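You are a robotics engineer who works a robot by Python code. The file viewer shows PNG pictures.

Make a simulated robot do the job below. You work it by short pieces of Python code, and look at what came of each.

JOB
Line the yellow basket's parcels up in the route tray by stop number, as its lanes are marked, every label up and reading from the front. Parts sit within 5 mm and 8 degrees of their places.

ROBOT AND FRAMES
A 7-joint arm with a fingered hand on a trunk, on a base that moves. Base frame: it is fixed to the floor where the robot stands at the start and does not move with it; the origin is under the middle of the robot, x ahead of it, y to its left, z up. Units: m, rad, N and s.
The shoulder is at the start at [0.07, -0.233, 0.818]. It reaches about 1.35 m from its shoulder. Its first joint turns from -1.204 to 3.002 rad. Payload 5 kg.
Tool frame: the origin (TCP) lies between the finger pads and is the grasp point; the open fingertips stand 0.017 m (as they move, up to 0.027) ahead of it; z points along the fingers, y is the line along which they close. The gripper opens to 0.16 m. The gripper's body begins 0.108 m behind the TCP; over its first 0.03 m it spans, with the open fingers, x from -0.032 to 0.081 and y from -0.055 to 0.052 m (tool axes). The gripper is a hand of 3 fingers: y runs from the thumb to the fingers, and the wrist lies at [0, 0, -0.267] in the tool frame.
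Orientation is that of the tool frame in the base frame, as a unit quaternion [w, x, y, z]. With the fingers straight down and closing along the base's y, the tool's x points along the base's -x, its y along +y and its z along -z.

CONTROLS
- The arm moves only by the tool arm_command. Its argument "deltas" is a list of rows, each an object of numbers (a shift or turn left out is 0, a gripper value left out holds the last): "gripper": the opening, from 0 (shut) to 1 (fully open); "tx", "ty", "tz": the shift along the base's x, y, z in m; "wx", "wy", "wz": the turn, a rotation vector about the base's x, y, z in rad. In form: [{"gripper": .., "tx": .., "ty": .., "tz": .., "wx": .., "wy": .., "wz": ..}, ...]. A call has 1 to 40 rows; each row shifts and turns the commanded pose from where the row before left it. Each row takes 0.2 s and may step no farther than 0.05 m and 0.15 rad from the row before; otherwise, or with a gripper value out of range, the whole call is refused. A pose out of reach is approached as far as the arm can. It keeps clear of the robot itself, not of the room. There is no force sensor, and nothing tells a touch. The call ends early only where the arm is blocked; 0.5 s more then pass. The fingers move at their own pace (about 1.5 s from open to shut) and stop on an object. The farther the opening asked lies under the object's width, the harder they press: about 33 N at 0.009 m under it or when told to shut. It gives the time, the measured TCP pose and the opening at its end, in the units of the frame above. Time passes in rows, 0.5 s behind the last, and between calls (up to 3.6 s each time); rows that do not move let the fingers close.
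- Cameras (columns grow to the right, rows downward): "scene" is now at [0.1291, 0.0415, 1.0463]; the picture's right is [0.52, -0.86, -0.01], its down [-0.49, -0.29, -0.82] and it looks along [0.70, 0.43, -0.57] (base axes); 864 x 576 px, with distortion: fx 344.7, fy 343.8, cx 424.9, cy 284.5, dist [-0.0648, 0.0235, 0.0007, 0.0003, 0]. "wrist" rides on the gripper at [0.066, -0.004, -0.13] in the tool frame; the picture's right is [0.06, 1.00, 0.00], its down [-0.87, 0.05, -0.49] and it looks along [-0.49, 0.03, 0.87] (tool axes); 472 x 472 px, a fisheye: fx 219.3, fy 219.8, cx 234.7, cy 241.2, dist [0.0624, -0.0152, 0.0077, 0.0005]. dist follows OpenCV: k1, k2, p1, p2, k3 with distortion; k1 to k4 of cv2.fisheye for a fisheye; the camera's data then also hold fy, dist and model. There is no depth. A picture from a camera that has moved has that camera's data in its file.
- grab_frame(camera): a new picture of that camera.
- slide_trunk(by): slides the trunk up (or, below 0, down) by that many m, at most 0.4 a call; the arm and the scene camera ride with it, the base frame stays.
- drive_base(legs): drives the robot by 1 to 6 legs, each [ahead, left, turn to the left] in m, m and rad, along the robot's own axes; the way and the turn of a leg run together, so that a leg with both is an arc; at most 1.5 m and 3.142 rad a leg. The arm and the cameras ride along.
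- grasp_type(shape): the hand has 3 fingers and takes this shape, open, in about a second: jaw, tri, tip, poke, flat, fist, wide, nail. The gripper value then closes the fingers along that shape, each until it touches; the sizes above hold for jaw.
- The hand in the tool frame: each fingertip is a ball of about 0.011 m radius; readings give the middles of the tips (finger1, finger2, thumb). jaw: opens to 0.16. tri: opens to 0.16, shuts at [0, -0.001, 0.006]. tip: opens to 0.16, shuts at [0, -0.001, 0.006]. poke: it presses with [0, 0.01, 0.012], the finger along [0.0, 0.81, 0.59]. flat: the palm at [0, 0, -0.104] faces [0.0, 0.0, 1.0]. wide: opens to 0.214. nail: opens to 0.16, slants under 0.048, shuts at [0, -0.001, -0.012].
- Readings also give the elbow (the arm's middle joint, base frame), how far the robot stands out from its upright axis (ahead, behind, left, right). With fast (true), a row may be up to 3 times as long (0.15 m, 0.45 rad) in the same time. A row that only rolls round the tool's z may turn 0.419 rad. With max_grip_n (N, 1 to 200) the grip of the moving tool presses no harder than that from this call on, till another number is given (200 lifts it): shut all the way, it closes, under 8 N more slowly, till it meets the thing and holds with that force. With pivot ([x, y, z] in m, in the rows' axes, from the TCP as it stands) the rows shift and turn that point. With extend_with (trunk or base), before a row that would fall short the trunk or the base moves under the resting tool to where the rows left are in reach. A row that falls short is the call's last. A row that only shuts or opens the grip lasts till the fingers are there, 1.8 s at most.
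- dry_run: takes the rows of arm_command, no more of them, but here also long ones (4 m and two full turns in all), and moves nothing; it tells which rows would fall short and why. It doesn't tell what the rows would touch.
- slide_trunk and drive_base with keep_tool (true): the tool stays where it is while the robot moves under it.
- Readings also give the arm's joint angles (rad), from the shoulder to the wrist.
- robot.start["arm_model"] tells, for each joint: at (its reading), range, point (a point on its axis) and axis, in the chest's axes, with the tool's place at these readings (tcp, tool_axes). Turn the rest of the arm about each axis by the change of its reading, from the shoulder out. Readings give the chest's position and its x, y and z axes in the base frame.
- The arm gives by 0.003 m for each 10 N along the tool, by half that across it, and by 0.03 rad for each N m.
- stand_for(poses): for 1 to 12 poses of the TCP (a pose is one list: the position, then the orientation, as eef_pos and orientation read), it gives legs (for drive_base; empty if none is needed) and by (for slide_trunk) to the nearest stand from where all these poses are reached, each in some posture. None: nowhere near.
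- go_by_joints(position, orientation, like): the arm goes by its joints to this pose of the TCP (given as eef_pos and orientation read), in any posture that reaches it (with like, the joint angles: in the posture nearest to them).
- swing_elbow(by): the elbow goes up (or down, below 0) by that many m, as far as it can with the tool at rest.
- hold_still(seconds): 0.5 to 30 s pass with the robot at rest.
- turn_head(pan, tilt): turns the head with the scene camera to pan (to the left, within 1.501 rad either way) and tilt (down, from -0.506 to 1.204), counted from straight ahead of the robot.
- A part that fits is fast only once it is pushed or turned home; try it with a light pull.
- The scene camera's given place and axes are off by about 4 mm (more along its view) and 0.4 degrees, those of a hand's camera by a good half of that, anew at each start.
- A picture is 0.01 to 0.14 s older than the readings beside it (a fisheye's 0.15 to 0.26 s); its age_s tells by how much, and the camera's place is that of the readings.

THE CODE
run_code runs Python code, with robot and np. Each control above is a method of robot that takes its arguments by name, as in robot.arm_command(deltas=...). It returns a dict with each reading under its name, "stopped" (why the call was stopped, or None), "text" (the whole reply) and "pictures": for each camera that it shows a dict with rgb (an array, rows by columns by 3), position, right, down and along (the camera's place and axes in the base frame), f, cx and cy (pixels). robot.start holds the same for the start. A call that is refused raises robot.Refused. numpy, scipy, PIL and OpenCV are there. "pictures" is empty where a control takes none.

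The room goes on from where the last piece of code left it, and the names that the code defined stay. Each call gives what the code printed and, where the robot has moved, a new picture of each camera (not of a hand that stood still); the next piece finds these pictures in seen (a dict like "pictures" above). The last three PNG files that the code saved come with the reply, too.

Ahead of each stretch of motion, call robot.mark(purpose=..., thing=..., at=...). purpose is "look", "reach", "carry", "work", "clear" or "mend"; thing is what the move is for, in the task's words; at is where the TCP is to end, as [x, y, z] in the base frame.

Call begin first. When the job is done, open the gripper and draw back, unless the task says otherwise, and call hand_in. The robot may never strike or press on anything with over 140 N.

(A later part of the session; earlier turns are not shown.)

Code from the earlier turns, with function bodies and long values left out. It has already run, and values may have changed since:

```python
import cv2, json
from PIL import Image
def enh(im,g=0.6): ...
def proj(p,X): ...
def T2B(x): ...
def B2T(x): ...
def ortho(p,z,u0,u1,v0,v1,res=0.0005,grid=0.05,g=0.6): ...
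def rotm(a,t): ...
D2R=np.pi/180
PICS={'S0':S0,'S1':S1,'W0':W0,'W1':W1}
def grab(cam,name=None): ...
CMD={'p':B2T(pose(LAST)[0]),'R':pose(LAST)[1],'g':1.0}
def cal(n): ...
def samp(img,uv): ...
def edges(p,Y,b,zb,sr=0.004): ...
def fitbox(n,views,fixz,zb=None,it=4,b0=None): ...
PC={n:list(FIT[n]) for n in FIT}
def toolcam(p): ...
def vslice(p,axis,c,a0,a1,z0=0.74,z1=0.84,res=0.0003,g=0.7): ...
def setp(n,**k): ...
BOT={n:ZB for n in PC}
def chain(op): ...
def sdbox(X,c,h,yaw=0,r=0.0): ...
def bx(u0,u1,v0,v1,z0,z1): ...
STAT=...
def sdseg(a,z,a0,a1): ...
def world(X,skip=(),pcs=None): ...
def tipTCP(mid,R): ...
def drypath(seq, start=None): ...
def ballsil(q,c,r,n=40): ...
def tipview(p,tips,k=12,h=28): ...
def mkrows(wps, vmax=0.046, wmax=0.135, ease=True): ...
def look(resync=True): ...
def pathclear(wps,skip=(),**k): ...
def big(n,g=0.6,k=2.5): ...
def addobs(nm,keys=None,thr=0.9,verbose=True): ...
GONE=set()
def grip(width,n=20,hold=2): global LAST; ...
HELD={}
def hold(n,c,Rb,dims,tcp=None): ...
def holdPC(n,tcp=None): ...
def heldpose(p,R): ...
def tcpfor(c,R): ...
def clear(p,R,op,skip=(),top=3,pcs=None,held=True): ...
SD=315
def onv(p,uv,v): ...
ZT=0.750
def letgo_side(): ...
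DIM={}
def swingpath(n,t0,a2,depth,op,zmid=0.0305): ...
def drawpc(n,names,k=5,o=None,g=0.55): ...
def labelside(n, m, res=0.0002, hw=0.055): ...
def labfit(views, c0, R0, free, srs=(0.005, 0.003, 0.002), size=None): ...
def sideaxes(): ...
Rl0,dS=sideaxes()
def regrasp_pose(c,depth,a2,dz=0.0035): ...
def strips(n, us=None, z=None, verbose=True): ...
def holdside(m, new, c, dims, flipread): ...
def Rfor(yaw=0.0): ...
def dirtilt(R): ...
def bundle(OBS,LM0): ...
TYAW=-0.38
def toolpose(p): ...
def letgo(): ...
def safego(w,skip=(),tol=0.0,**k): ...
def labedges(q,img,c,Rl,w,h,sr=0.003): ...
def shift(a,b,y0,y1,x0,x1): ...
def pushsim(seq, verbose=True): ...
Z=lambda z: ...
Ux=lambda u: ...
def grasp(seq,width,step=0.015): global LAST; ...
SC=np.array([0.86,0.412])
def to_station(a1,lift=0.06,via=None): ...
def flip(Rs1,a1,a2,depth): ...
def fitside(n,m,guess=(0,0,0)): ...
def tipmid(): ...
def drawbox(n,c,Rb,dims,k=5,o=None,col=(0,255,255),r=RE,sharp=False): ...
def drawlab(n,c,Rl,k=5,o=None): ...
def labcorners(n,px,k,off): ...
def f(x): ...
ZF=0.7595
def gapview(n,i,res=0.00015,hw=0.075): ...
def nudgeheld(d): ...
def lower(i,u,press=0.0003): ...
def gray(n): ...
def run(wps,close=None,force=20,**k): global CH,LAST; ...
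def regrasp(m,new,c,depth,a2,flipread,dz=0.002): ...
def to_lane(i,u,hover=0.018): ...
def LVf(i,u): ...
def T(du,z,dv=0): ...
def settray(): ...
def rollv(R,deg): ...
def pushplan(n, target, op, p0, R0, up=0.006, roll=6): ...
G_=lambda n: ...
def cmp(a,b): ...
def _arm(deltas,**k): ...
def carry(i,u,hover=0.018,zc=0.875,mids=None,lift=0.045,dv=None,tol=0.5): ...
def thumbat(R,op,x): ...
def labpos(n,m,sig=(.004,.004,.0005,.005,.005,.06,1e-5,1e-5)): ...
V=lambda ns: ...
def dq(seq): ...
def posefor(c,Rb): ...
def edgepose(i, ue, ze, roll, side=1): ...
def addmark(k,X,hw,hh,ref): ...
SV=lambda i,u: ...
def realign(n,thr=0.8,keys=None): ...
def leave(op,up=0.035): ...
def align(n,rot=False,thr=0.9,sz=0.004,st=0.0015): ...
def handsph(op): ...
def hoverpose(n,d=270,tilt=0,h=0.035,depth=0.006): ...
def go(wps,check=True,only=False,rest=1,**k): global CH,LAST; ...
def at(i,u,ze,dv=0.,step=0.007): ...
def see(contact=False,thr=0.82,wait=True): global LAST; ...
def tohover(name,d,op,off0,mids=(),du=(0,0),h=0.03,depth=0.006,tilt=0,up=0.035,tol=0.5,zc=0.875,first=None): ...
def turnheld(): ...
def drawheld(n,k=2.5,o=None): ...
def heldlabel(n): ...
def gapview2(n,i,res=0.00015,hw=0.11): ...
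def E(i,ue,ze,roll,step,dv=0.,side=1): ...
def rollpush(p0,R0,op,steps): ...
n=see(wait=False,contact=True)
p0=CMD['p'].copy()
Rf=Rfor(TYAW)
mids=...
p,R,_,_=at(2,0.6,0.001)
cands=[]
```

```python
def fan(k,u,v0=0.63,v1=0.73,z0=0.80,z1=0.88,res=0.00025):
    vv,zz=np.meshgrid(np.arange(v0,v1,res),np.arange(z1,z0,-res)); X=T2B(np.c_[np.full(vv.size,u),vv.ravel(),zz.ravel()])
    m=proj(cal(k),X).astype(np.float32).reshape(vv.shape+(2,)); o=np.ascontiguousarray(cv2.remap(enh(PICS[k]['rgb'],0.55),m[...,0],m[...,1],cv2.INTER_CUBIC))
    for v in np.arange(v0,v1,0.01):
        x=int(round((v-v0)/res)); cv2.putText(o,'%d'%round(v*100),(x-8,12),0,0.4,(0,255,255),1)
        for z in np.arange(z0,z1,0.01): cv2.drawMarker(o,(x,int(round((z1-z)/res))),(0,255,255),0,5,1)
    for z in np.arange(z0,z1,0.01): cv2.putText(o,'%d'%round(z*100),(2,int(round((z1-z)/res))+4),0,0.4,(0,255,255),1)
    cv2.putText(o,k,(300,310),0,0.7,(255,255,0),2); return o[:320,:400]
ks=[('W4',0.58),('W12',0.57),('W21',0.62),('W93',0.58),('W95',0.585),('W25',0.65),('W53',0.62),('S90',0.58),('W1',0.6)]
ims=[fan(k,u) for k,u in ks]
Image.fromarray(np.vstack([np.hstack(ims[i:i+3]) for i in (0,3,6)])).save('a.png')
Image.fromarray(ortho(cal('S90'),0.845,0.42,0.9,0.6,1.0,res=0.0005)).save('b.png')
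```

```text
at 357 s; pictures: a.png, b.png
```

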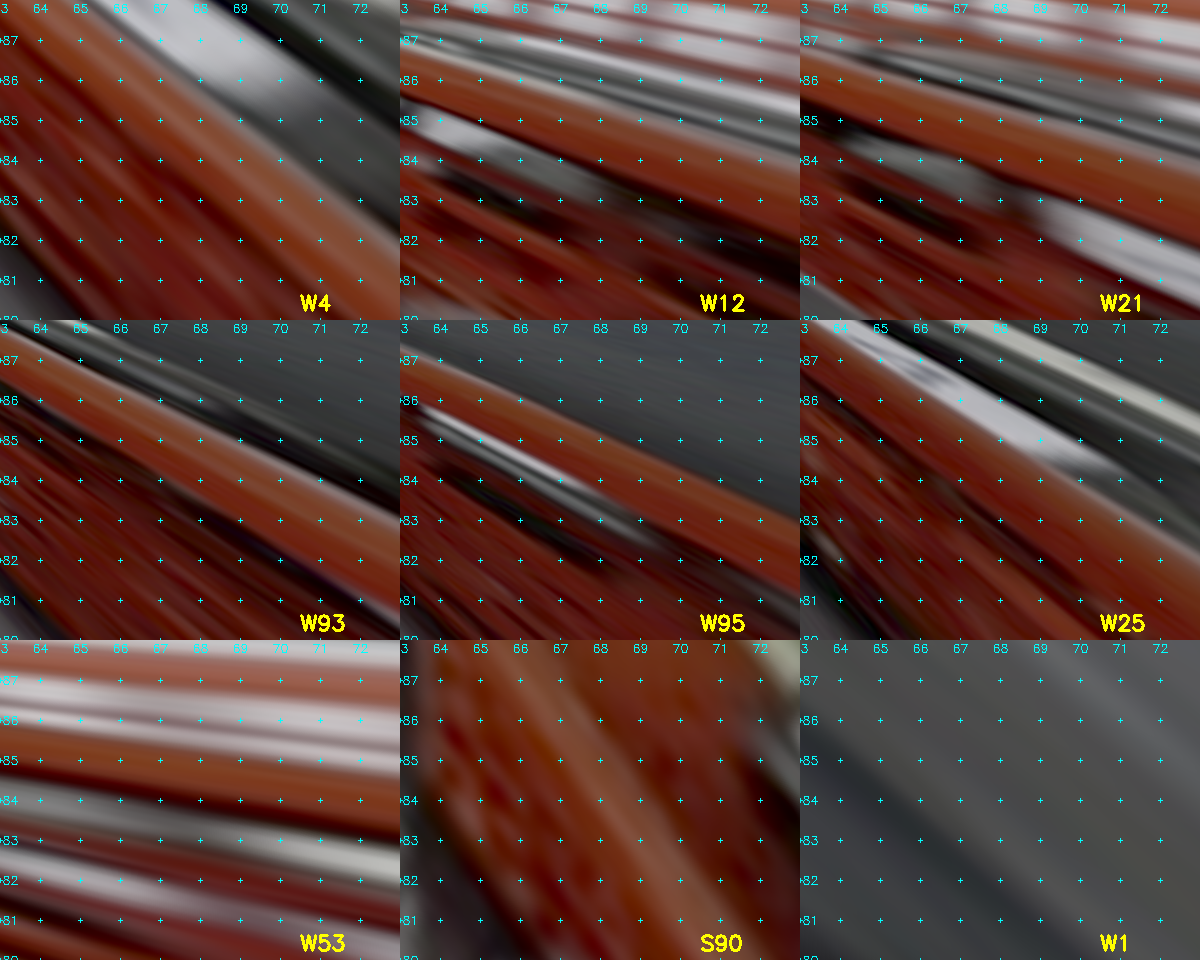

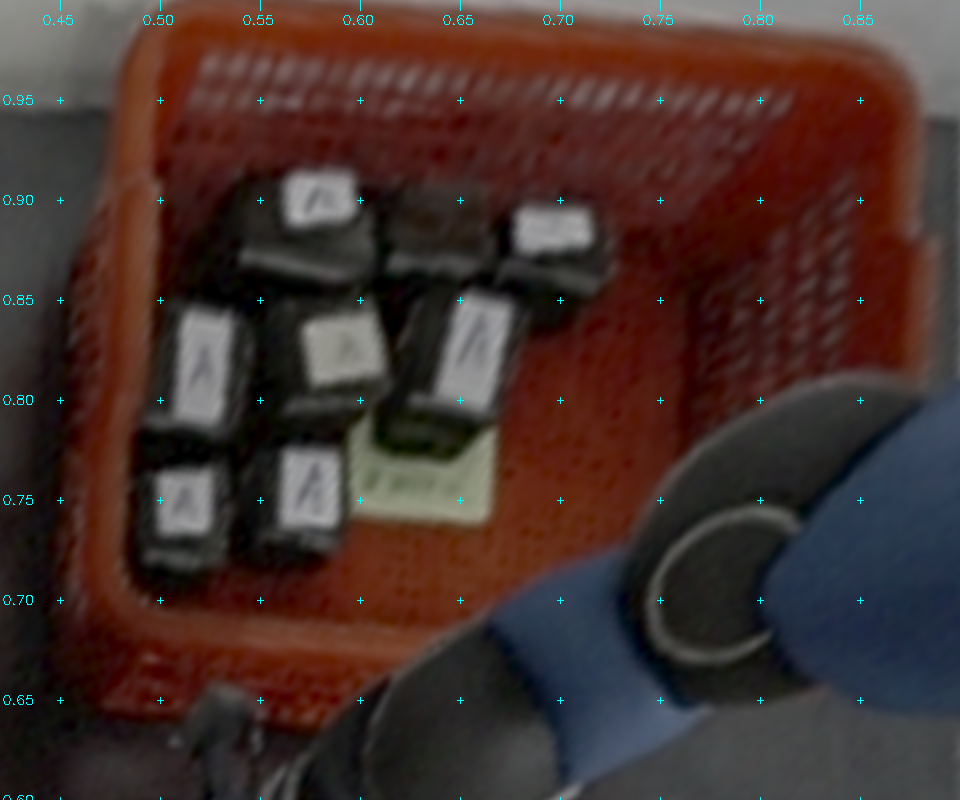

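```python
def box(lo,hi): lo=np.array(lo); hi=np.array(hi); return ((lo+hi)/2,(hi-lo)/2)
STAT['red']=box([0.46,0.668,0.75],[0.63,1.0,0.853]); STAT['red2']=box([0.63,0.66,0.75],[0.74,1.0,0.853]); STAT['red3']=box([0.74,0.645,0.75],[0.89,1.0,0.853])
def atl(i,u,ze,dv=0.,step=0.007,lean=3):
    L,D,H=HELD['dims']; Rb=rotm([1,0,0],lean*D2R)@rotm([0,0,1],TYAW*D2R)
    c=np.array([u,LVf(i,u)+dv,ZF+ze+D/2*abs(np.sin(lean*D2R))])+Rb[:,2]*H/2; p,R=posefor(c,Rb); return (p,R,None,step)
for op in (0.05,0.057):
    p,R,_,_=atl(2,0.6,0.0,0.0005); print(op,clear(p,R,op,top=4,held=False))
ph,Rf,_,_=atl(2,0.595,0.035)
w=[(p0+Z(0.045),CMD['R'],None,0.028),(np.array([p0[0]+0.02,p0[1]+0.002,0.882]),CMD['R'],None),(np.array([0.25,0.55,0.888]),CMD['R'],None),(np.array([0.565,0.58,0.878]),Rf,None),(ph+Z(0.02),Rf,None),(ph,Rf,None,0.015)]
robot.mark(purpose='carry',thing='parcel 54',at=T2B(atl(2,0.6,0)[0]).round(3).tolist())
safego(w,tol=0.5); n=see()
heldlabel(n); labpos(n,58)
Image.fromarray(gapview2(n,2)).save('a.png'); Image.fromarray(drawpc(n,[47,58,51],k=2.5,o=drawheld(n))).save('b.png')
```

```text
0.05 [(3.9, 'back', 'th0'), (6.0, 'red', 'th1'), (11.2, 58, 'f10'), (12.2, 'div3', 'f10')]
0.057 [(4.1, 'back', 'th0'), (4.6, 'red', 'th1'), (12.1, 'div3', 'f10'), (13.4, 58, 'f10')]
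clear ([(6.7, 58, 'held', 15), (7.8, 51, 'held', 15), (11.2, 'bfloor', 'held', 0), (14.1, 'back', 'held', 15)], 16)
t 360.4 rows 17 at [0.5946 0.5851 0.8384] err mm [-0.9  0.7 -0.2] deg [ 0.3 -0.1  0.2] grip 0.0493 q [ 1.09  1.52 -1.82  1.81 -0.82 -0.22 -1.13] elbow [0.75 0.28 1.48] 
W100 tcp by camera [0.5941 0.5838 0.8397] off mm [-1.4 -0.6  1.1] deg [ 0.3  -0.12 -0.  ]
aligned by mm [ 1.7 -0.8 -2.8] with 4 marks, rms px 0.82
   aligned - summed rows mm [-1.9 -2.4 -0.6]  reading - summed rows [-3.4 -0.1  1.1]  aligned - aim [ 0.3 -1.4 -1.7]
label at [0.5956 0.5832 0.8372] off model mm [ 0.3 -0.4  1.1] turn deg [ 3.7 -0.1 -0.3] [[12, 12, 12, 12]]
58 label [0.6759 0.5894 0.8032] turn [ 0.   0.1 -4.3] [[12, 12, 12, 12]]
held centre [0.5954 0.5848 0.8151] off lane middle mm -2.4 bottom over divider mm 21.6
at 361 s; pictures: scene, wrist, a.png, b.png
```

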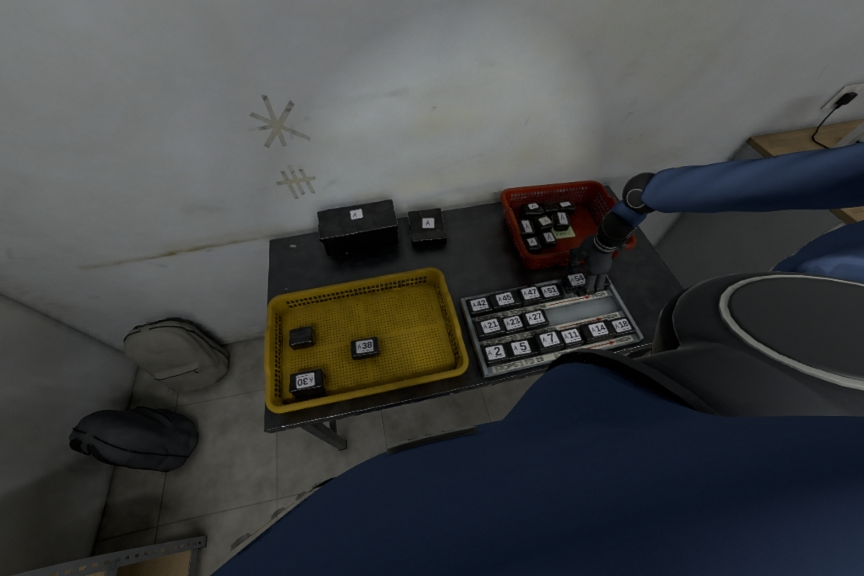

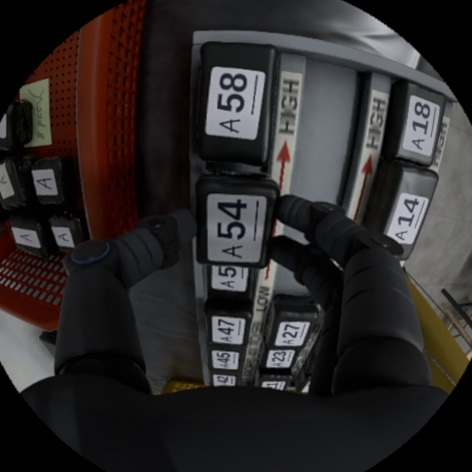

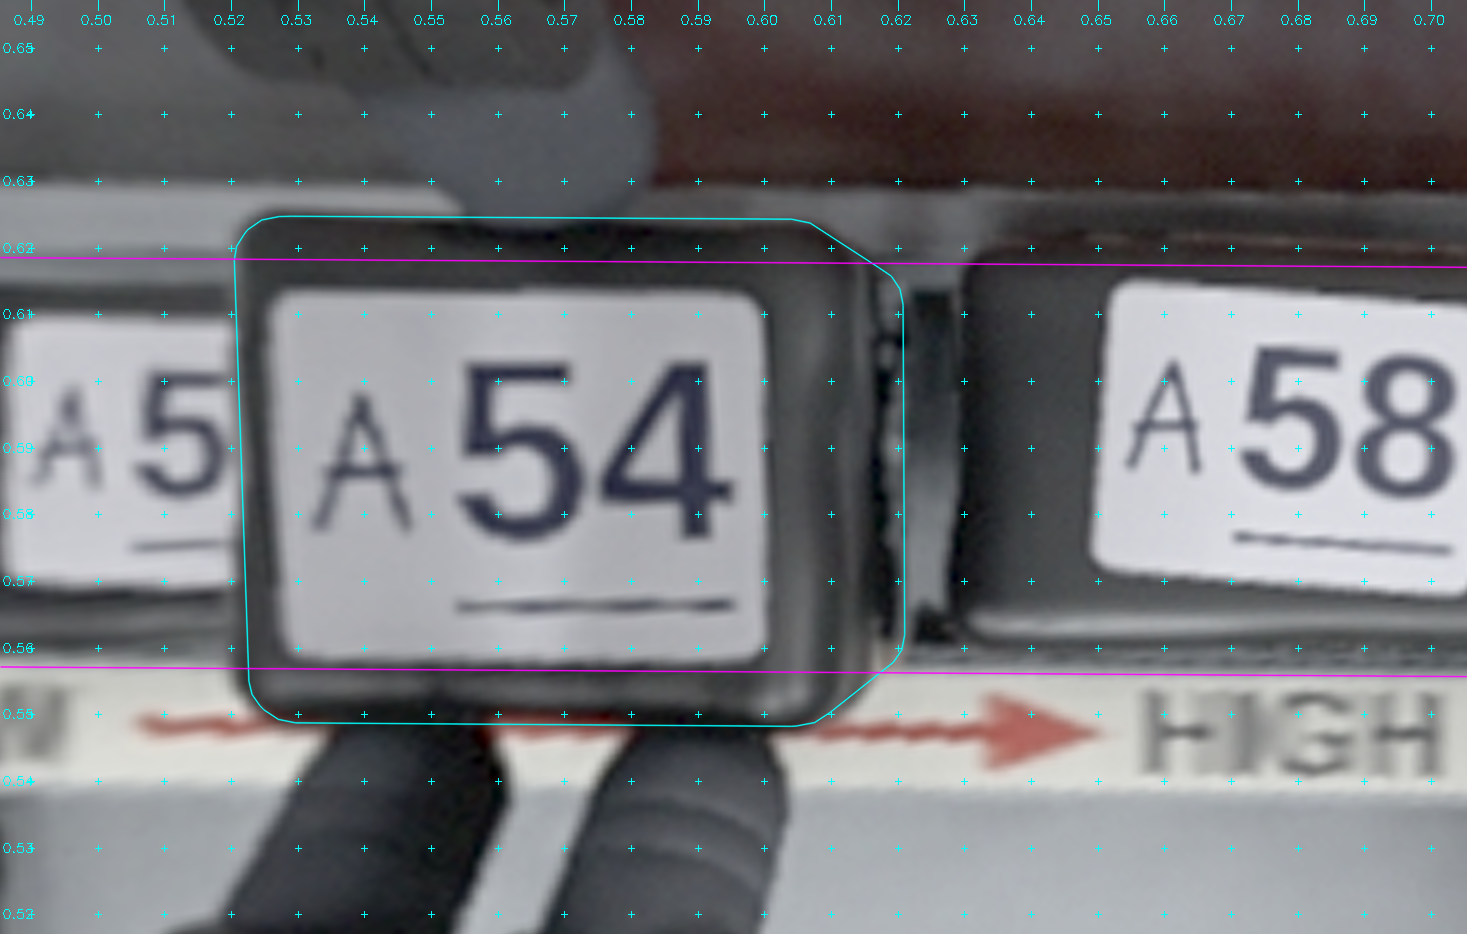

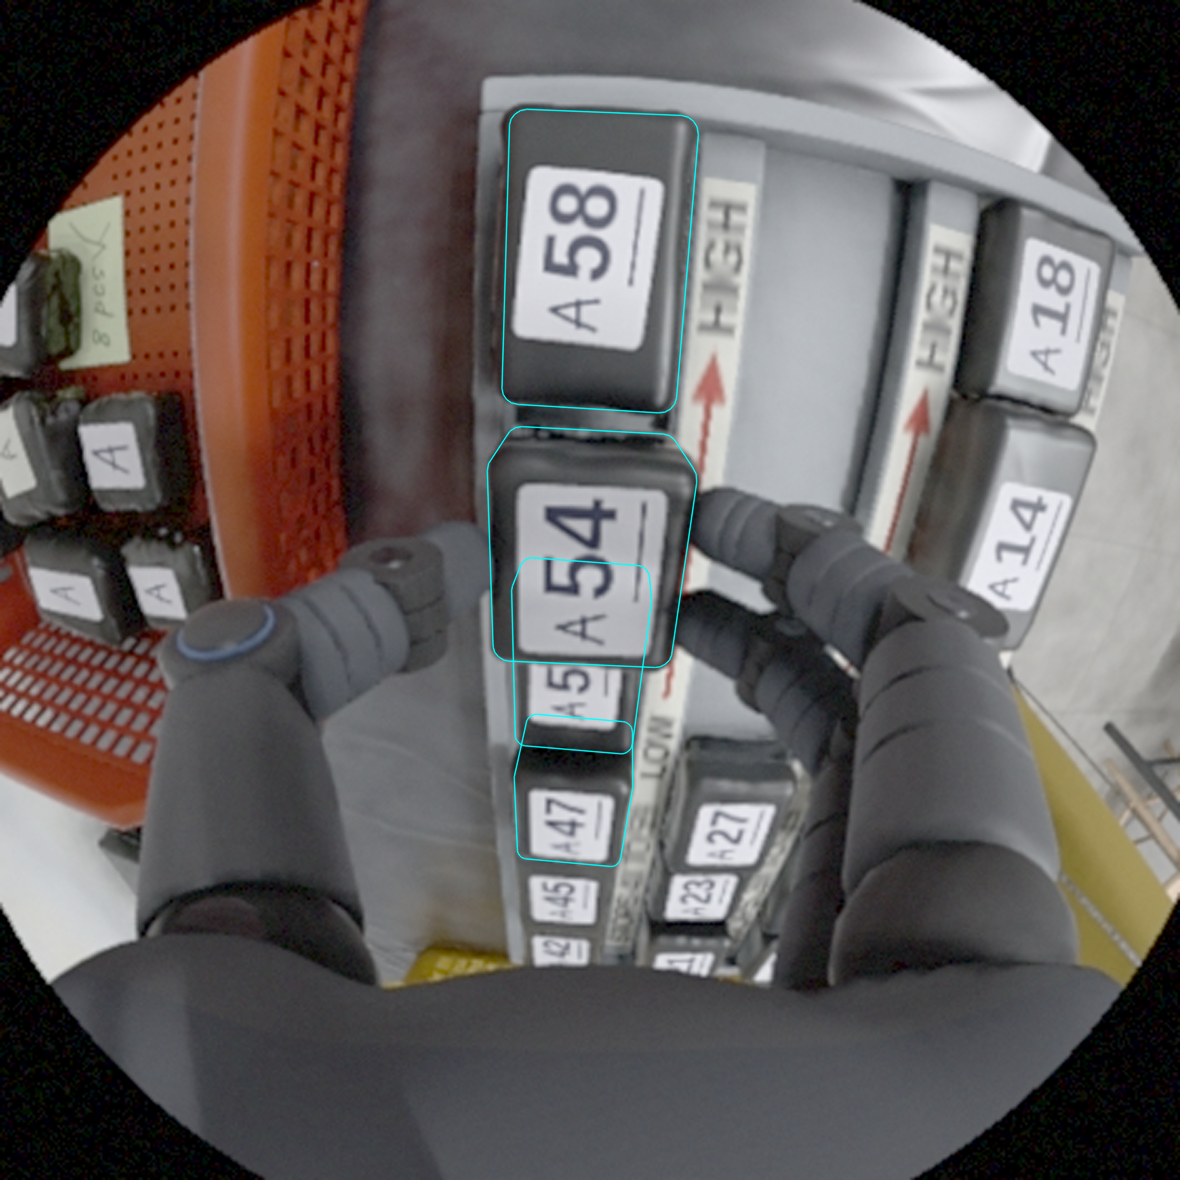

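```python
print(B2T(cal(n)['position']))
ims=[fan(n,u) for u in (0.60,0.62,0.65)]; Image.fromarray(np.hstack(ims)).save('a.png')
```

```text
[0.6588 0.5787 0.9639]
at 361 s; pictures: a.png
```

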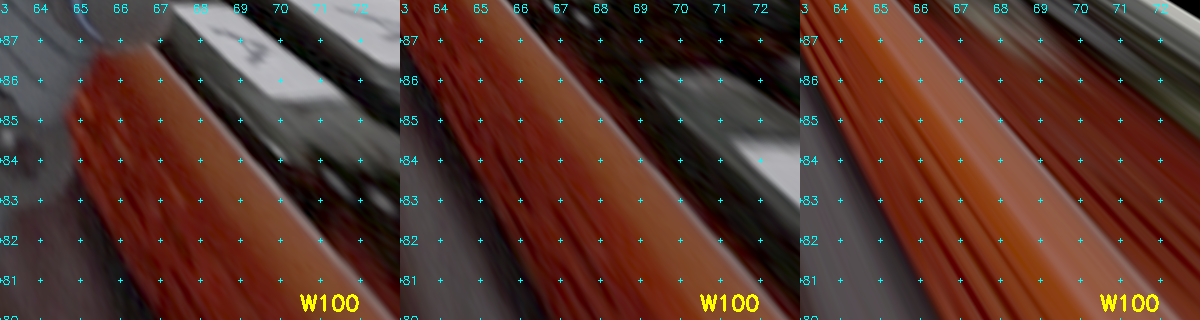

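```python
nudgeheld([0.0002,-0.0002,0.0004])
robot.mark(purpose='carry',thing='parcel 54',at=T2B(atl(2,0.6005,0)[0]).round(3).tolist())
w=[atl(2,0.6005,0.0315,0.0002,0.007),atl(2,0.6005,0.012,0.0002,0.007),atl(2,0.6002,0.0,0.0003,0.005)]
safego(w,ease=False,tol=0.5)
n=see(contact=True); heldlabel(n); labpos(n,58)
Image.fromarray(drawpc(n,[47,58,51],k=2.5,o=drawheld(n))).save('b.png')
```

```text
clear ([(0.1, 'trayfloor', 'held', 6), (1.2, 58, 'held', 0), (1.6, 'div3', 'held', 4), (3.3, 'back', 'held', 5)], 7)
t 362.5 rows 8 at [0.5993 0.5875 0.8041] err mm [-1.2  2.6  0.9] deg [-0.3  0.   0. ] grip 0.0493 q [ 1.1   1.47 -1.89  1.75 -0.75 -0.2  -1.15] elbow [0.75 0.3  1.47] 
W101 tcp by camera [0.5997 0.5851 0.8049] off mm [-0.9  0.2  1.7] deg [-0.27 -0.08  0.05]
aligned by mm [ 0.4  0.2 -1.1] with 4 marks, rms px 0.51
   aligned - summed rows mm [-2.4 -1.9  0.1]  reading - summed rows [-2.9  0.1  0.6]  aligned - aim [-0.5  0.5  0.7]
label at [0.5998 0.5855 0.8042] off model mm [ 0.1 -0.2  0.7] turn deg [ 3.2 -0.1 -0.2] [[12, 12, 12, 12]]
58 label [0.6764 0.5895 0.803 ] turn [-0.   0.1 -4.4] [[12, 12, 12, 12]]
at 363 s; pictures: scene, wrist, b.png
```

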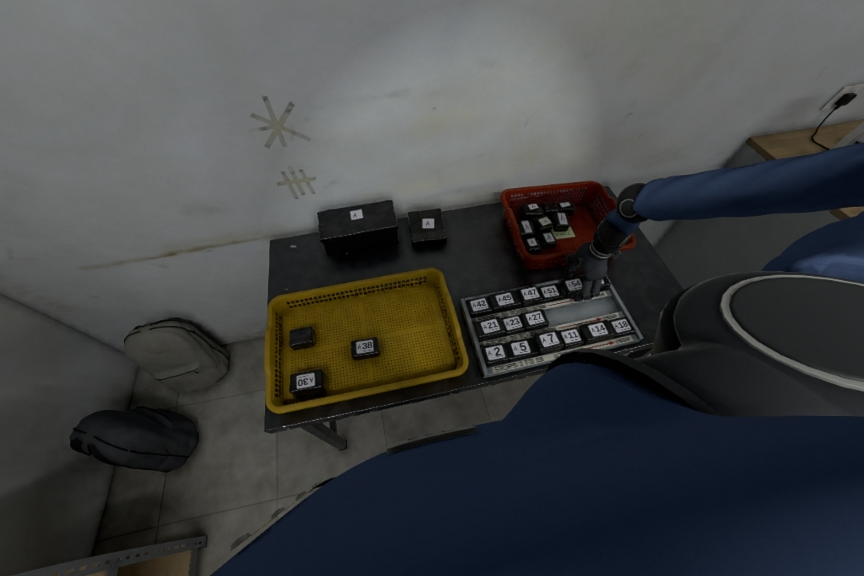

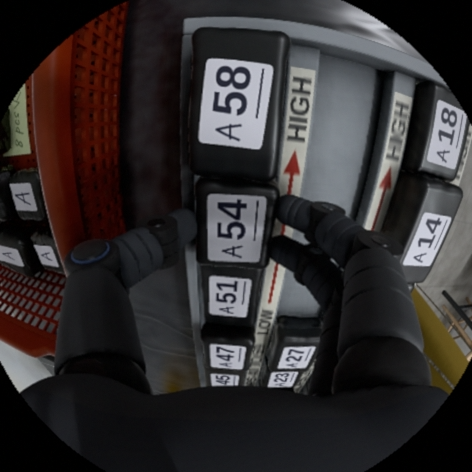

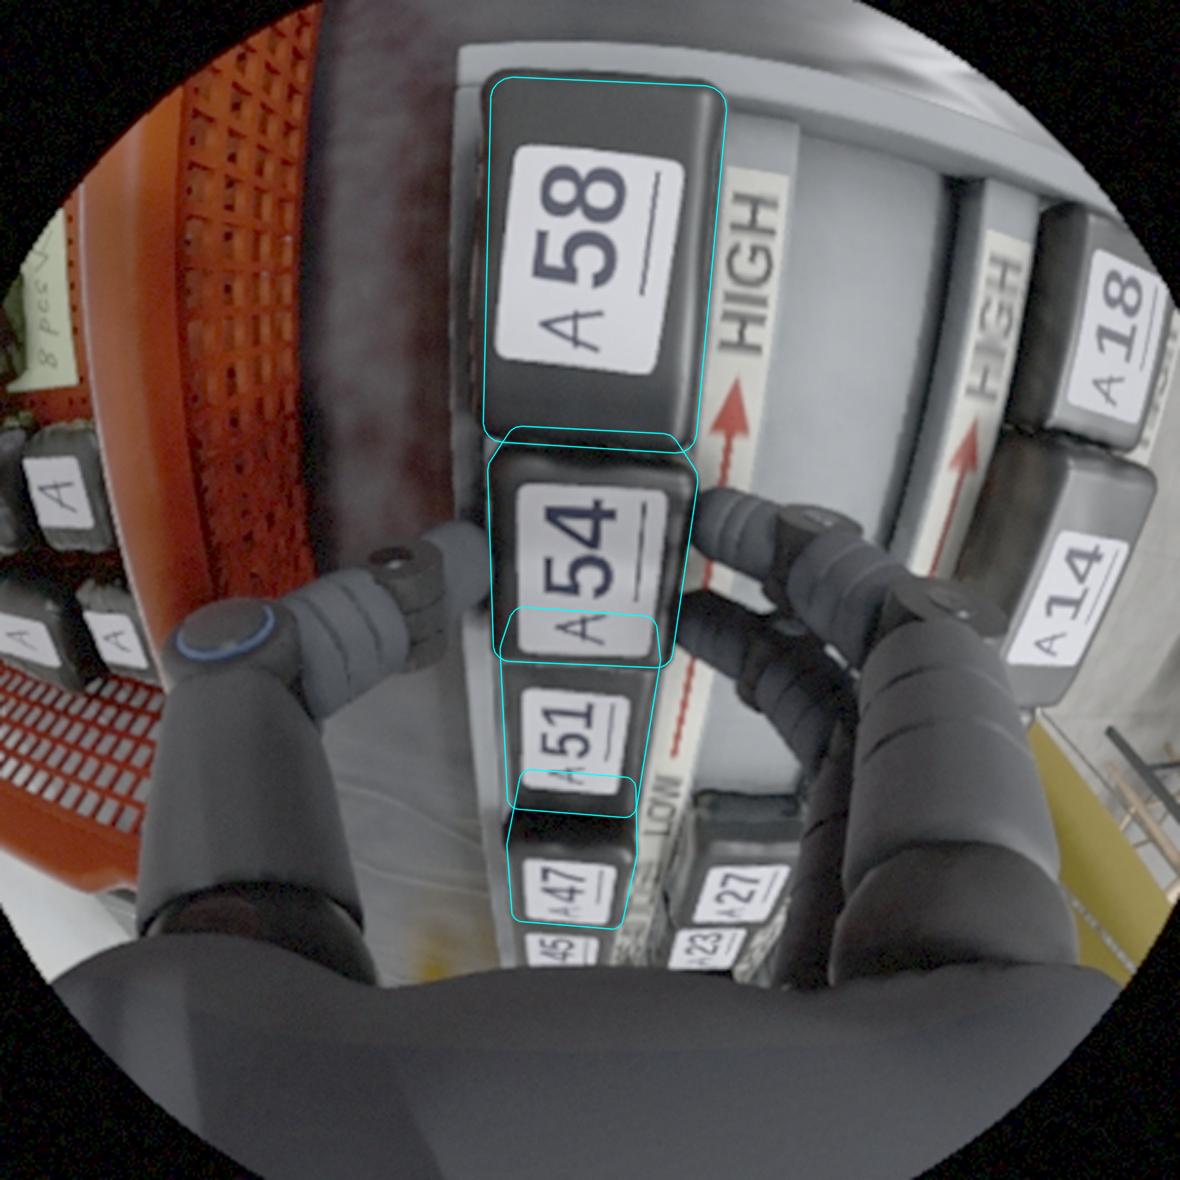

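```python
print(SD,SC,DIM.get('U1'),PC['U1'])
P,r,tag=handsph(0.07); print(sorted(set(tag)))
```

```text
315 [0.86  0.412] None [-0.254, 0.608, 0, 0.065, 0.053, 0.792]
['cam', 'f10', 'f11', 'f12', 'f20', 'f21', 'f22', 'palm', 'th0', 'th1', 'th2', 'wrist']
at 363 s; pictures: none, as the robot has not moved
```

```python
pcs={k:list(v) for k,v in PC.items() if k not in ('U1',38)}; pcs[38]=[0.655,LVf(1,0.655),-0.4,0.0792,0.053,ZF+0.0322]; pcs[54]=[0.6,0.5875,-0.4,0.0615,0.053,0.802]
bs=BOT.get(38); BOT[38]=ZF
c_=np.array([SC[0],SC[1],ZT+0.0265])-dS*0.0195
for a2 in (69,66):
    pg_,R_=regrasp_pose(c_,0.009,a2,0.0008); print(a2,clear(pg_,R_,0.087,pcs=pcs,held=False,top=7))
BOT[38]=bs; print(BOT)
```

```text
69 [(-0.6, 58, 'wrist'), (2.2, 'table', 'f20'), (3.2, 'endR', 'palm'), (9.8, 'red2', 'wrist'), (16.0, 38, 'palm'), (17.6, 'div2', 'palm'), (19.0, 18, 'palm')]
66 [(2.5, 'table', 'f20'), (9.6, 'endR', 'palm'), (9.6, 58, 'wrist'), (20.5, 'red2', 'wrist'), (21.6, 18, 'palm'), (23.7, 38, 'palm'), (23.8, 'div2', 'palm')]
{14: 0.7595, 51: 0.7595, 27: 0.7595, 45: 0.7595, 'U1': 0.753, 7: 0.7595, 'U2': 0.75, 42: 0.7595, 'U3': 0.75, 'U4': 0.75, 11: 0.7595, 38: 0.753, 2: 0.7595, 54: 0.753, 30: 0.753, 'U5': 0.75, 'U6': 0.75, 21: 0.7595, 47: 0.7595, 58: 0.7595, 5: 0.7595, 18: 0.7595, 23: 0.7595}
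at 363 s; pictures: none, as the robot has not moved
```

```python
leave(0.059); setp(54,u=0.6,v=0.5877,yaw=-0.4,top=0.802)
p0=CMD['p'].copy(); R0=CMD['R']
first=[(p0+[0,-0.0005,0.014],R0,None,0.014),(p0+[0,-0.004,0.042],R0,None,0.03)]
n=tohover(38,270,0.094,np.array([-0.002,0,0.0005]),h=0.036,first=first,tol=0.5)
Image.fromarray(drawpc(n,[38,30,'U1'],k=2.5)).save('a.png')
c,Rl=labpos(n,38)
```

```text
t 364.2 grip 0.0586 tips [[0.0146, 0.0401, 0.0063], [-0.0148, 0.0403, 0.0057], [-0.0008, -0.0413, 0.0044]] 
clear ([(2.1, 54, 'th0', 0), (5.2, 'red', 'th1', 0), (7.2, 'back', 'th0', 0), (14.2, 58, 'f10', 0)], 21)
t 368.9 rows 22 at [-0.0768  0.5345  0.8215] err mm [-1.8  1.   1.6] deg [-0.4  0.3  0.2] grip 0.0934 q [ 1.26  0.41 -1.96  1.91 -1.17 -0.44  1.72] elbow [0.31 0.64 1.34] 
W102 tcp by camera [-0.0762  0.5349  0.8225] off mm [-1.1 -1.   1.5] deg [-0.26  0.23  0.  ]
aligned by mm [-1.2 -0.4 -1.3] with 2 marks, rms px 0.15
   aligned - summed rows mm [-4.3 -1.4  0.7]  reading - summed rows [-3.7  0.8  1.8]  aligned - aim [-2.3 -1.4  0.2]
38 label [-0.0732  0.5351  0.7857] turn [-0.   0.  -3.2] [[12, 12, 12, 12]]
at 369 s; pictures: scene, wrist, a.png
```

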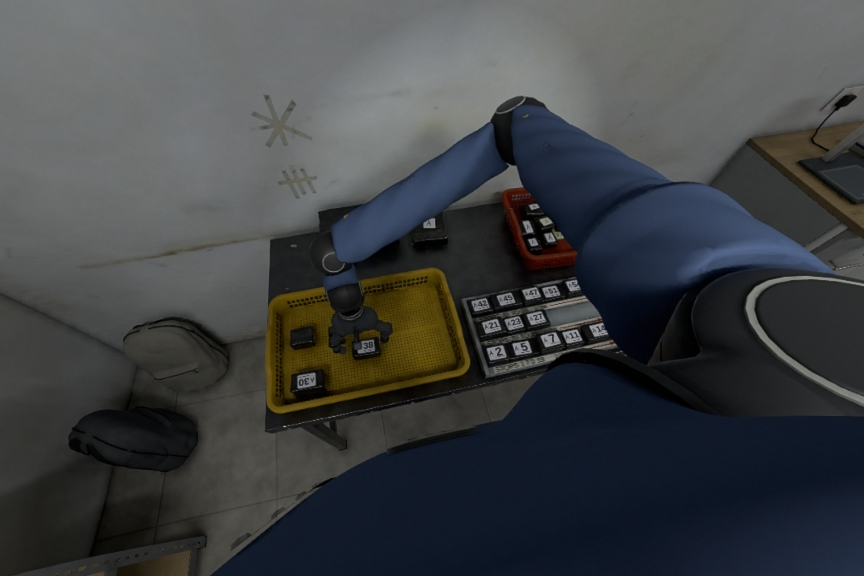

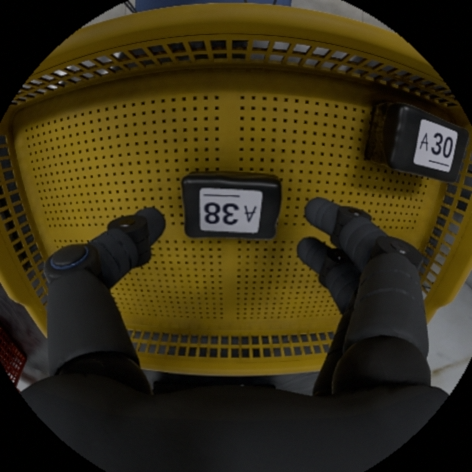

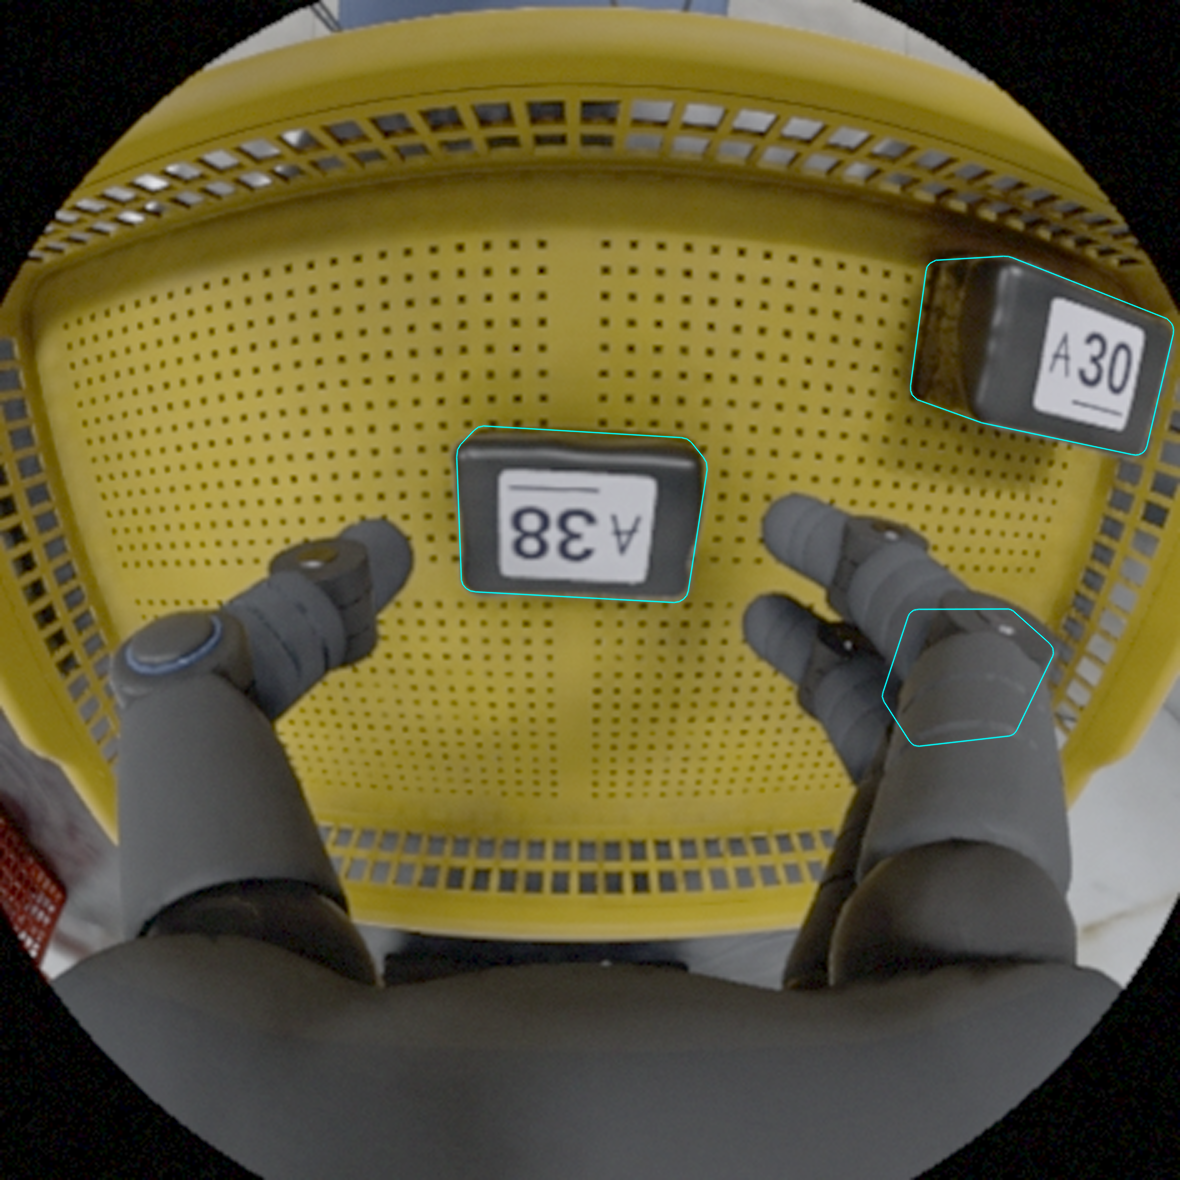

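```python
setp(38,u=-0.074,v=0.5355,yaw=-3.4)
pg,Rp=hoverpose(38,270,depth=0.006); print(clear(pg,Rp,0.089))
robot.mark(purpose='reach',thing='parcel 38',at=T2B(pg).round(3).tolist())
r=run([(pg+Z(0.012),Rp,0.089,0.014),(pg,Rp,None,0.007)],close=0.068)
GONE.add(('lab',38)); n=see(wait=False,contact=True); c,Rl=labpos(n,38)
Image.fromarray(drawpc(n,[38,30],k=2.5)).save('a.png')
grab('scene','S103'); Image.fromarray(ortho(cal('S103'),0.797,0.22,0.76,0.36,0.66,res=0.0005,grid=0)).save('b.png')
```

```text
[(4.7, 38, 'th0'), (14.6, 'bfloor', 'th0'), (17.6, 'table', 'th0')]
t 371.5 rows 7 at [-0.0731  0.5373  0.7865] grip 0.074 tips [[15.6, 48.1, 5.6], [-15.0, 48.4, 5.6], [0.2, -48.3, 5.3]] q [ 1.22  0.41 -1.97  1.85 -1.13 -0.47  1.66] 
W103 tcp by camera [-0.0744  0.5362  0.7868] off mm [0.6 0.7 1.8] deg [ 0.08  0.3  -0.04]
no marks
   aligned - summed rows mm [-3.8 -0.7  2.5]  reading - summed rows [-2.5  0.3  2.2]  aligned - aim [0.6 0.7 1.8]
38 label [-0.0726  0.5359  0.7861] turn [-0.  -0.  -3.5] [[12, 12, 12, 12]]
at 372 s; pictures: scene, wrist, a.png, b.png
```

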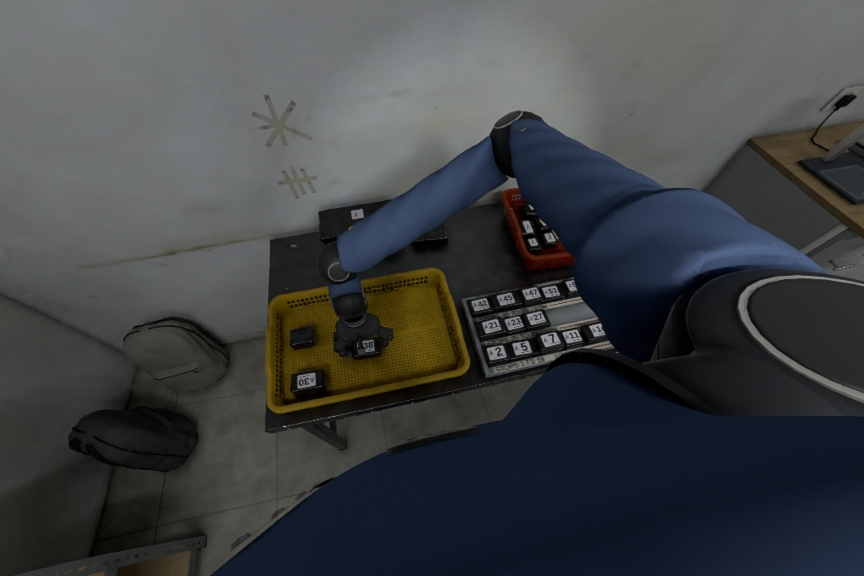

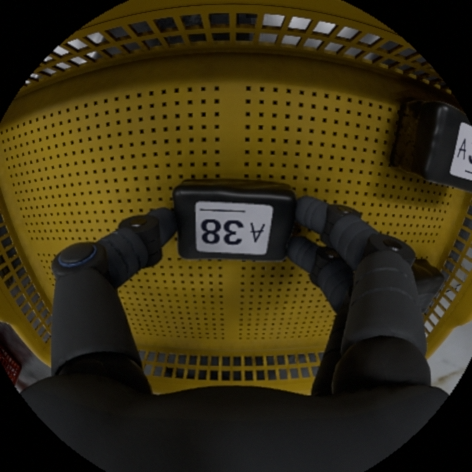

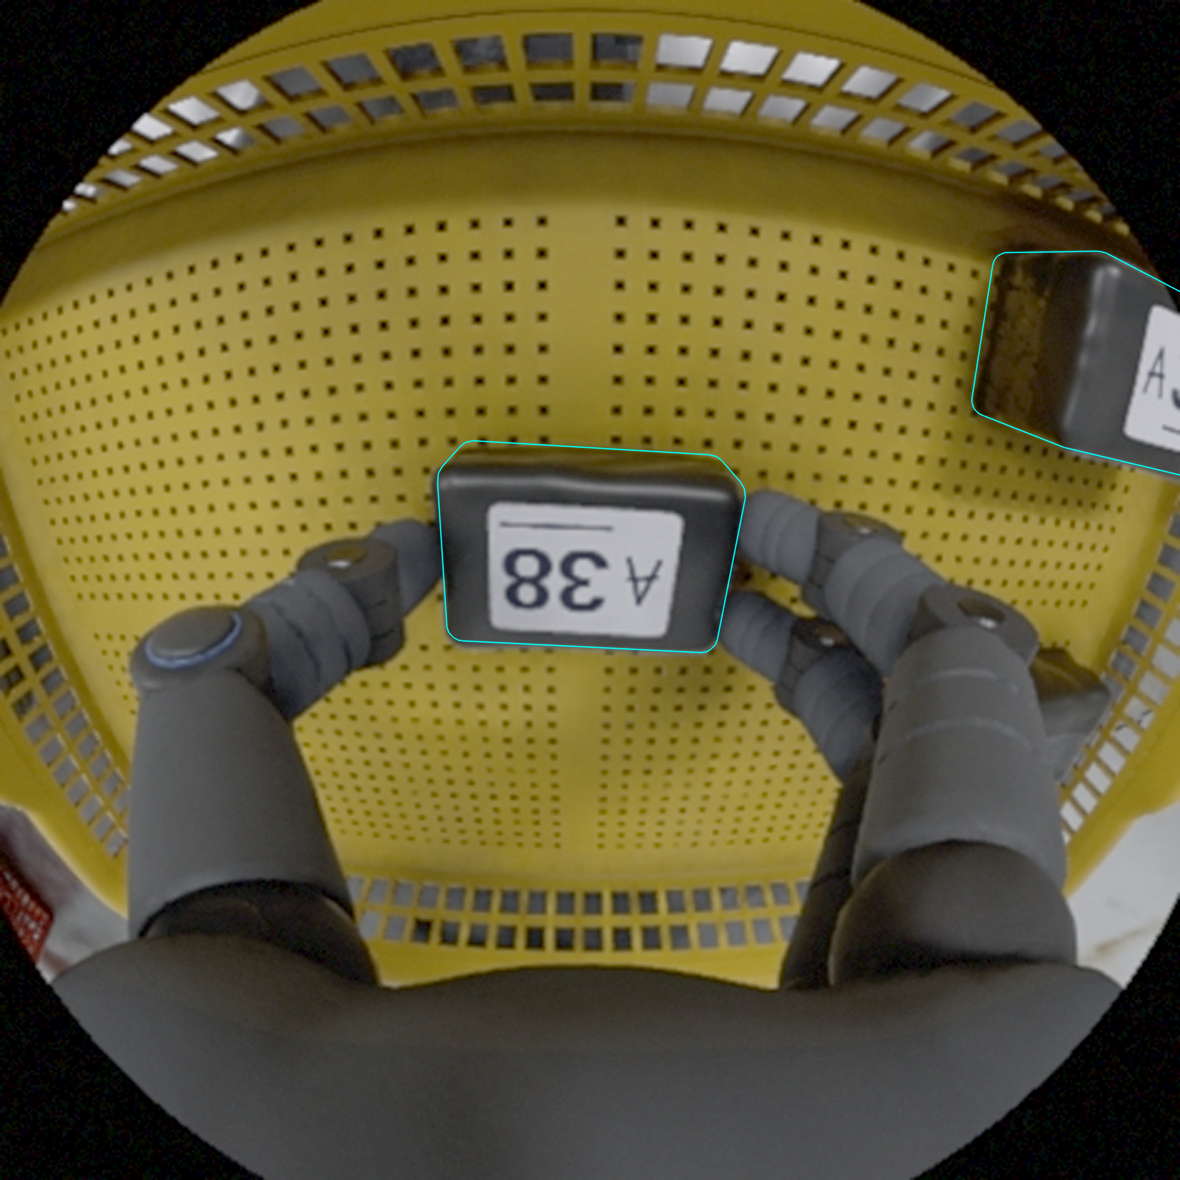

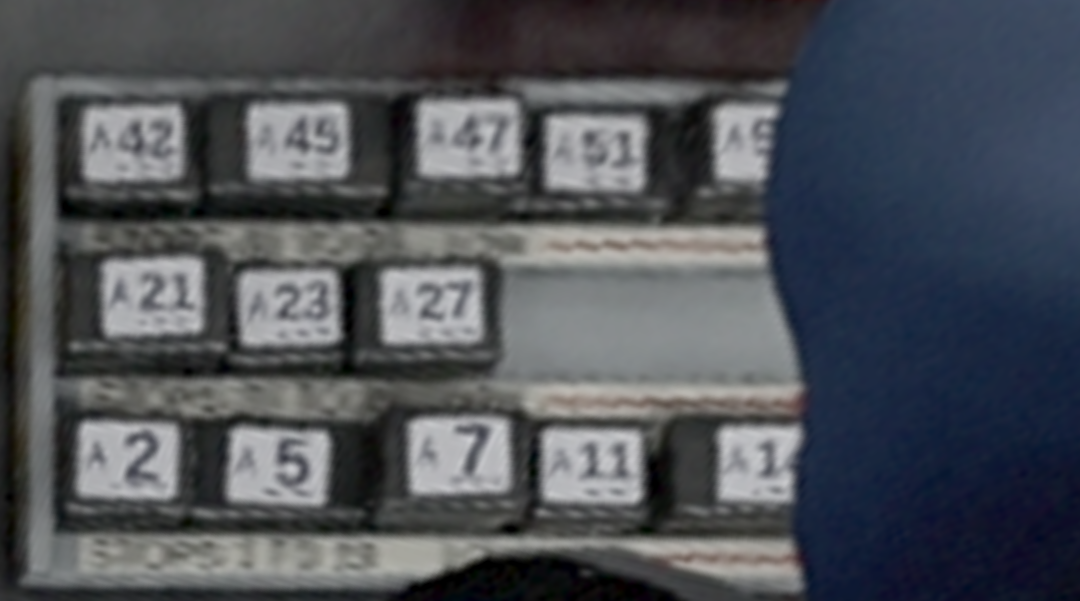

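```python
setp(38,u=-0.0734,v=0.5362,yaw=-3.5,top=0.7858); BOT[38]=0.7536; holdPC(38,toolpose(n))
for u in (0.654,0.656,0.658):
    p,R,_,_=at(1,u,0); print(u,clear(p,R,0.085,held=False))
n=carry(1,0.655,hover=0.018)
heldlabel(n); labpos(n,54)
Image.fromarray(gapview2(n,1)).save('a.png'); Image.fromarray(drawpc(n,[58,54,51],k=2.5,o=drawheld(n))).save('b.png')
```

```text
held 38 centre in tool mm [-0.  -1.1 17.1] dims [0.0792 0.053  0.0322]
0.654 [(2.7, 'endR', 'th0'), (8.5, 'div2', 'f10'), (9.8, 'div3', 'f20')]
0.656 [(0.8, 'endR', 'th0'), (8.5, 'div2', 'f10'), (9.8, 'div3', 'f20')]
0.658 [(-0.9, 'endR', 'th0'), (8.5, 'div2', 'f10'), (9.8, 'div3', 'f20')]
end pose (np.float64(269.7), np.float64(-0.1)) [0.654  0.5069 0.7927] fingers there: [(3.1, 'endR', 'th0'), (8.5, 'div2', 'f10'), (9.8, 'div3', 'f20')]
clear ([(5.9, 'div2', 'held', 21), (7.2, 'div3', 'held', 21), (9.9, 'bfloor', 'held', 0), (12.9, 'table', 'held', 0)], 22)
t 376.7 rows 23 at [0.6557 0.5081 0.8123] err mm [1.7 1.3 1.6] deg [ 0.2 -0.3 -0.2] grip 0.0737 q [ 1.19  1.6  -2.03  1.79 -0.74 -0.16  0.33] elbow [0.76 0.24 1.49] 
W104 tcp by camera [0.6545 0.5083 0.813 ] off mm [0.6 1.5 2.4] deg [ 0.4  -0.21 -0.16]
aligned by mm [-0.5 -0.9 -1.7] with 2 marks, rms px 0.08
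   aligned - summed rows mm [-4.3 -0.8  1.3]  reading - summed rows [-3.1 -0.2  3.5]  aligned - aim [0.  0.6 0.6]
label at [0.6551 0.5074 0.8113] off model mm [ 0.1 -0.1  1. ] turn deg [ 0.1 -0.6 -0.7] [[12, 12, 12, 12]]
54 label [0.6004 0.5841 0.8019] turn [-0.  -0.1 -0.4] [[12, 12, 12, 11]]
held centre [0.6551 0.5076 0.7942] off lane middle mm 0.7 bottom over divider mm 5.6
at 377 s; pictures: scene, wrist, a.png, b.png
```

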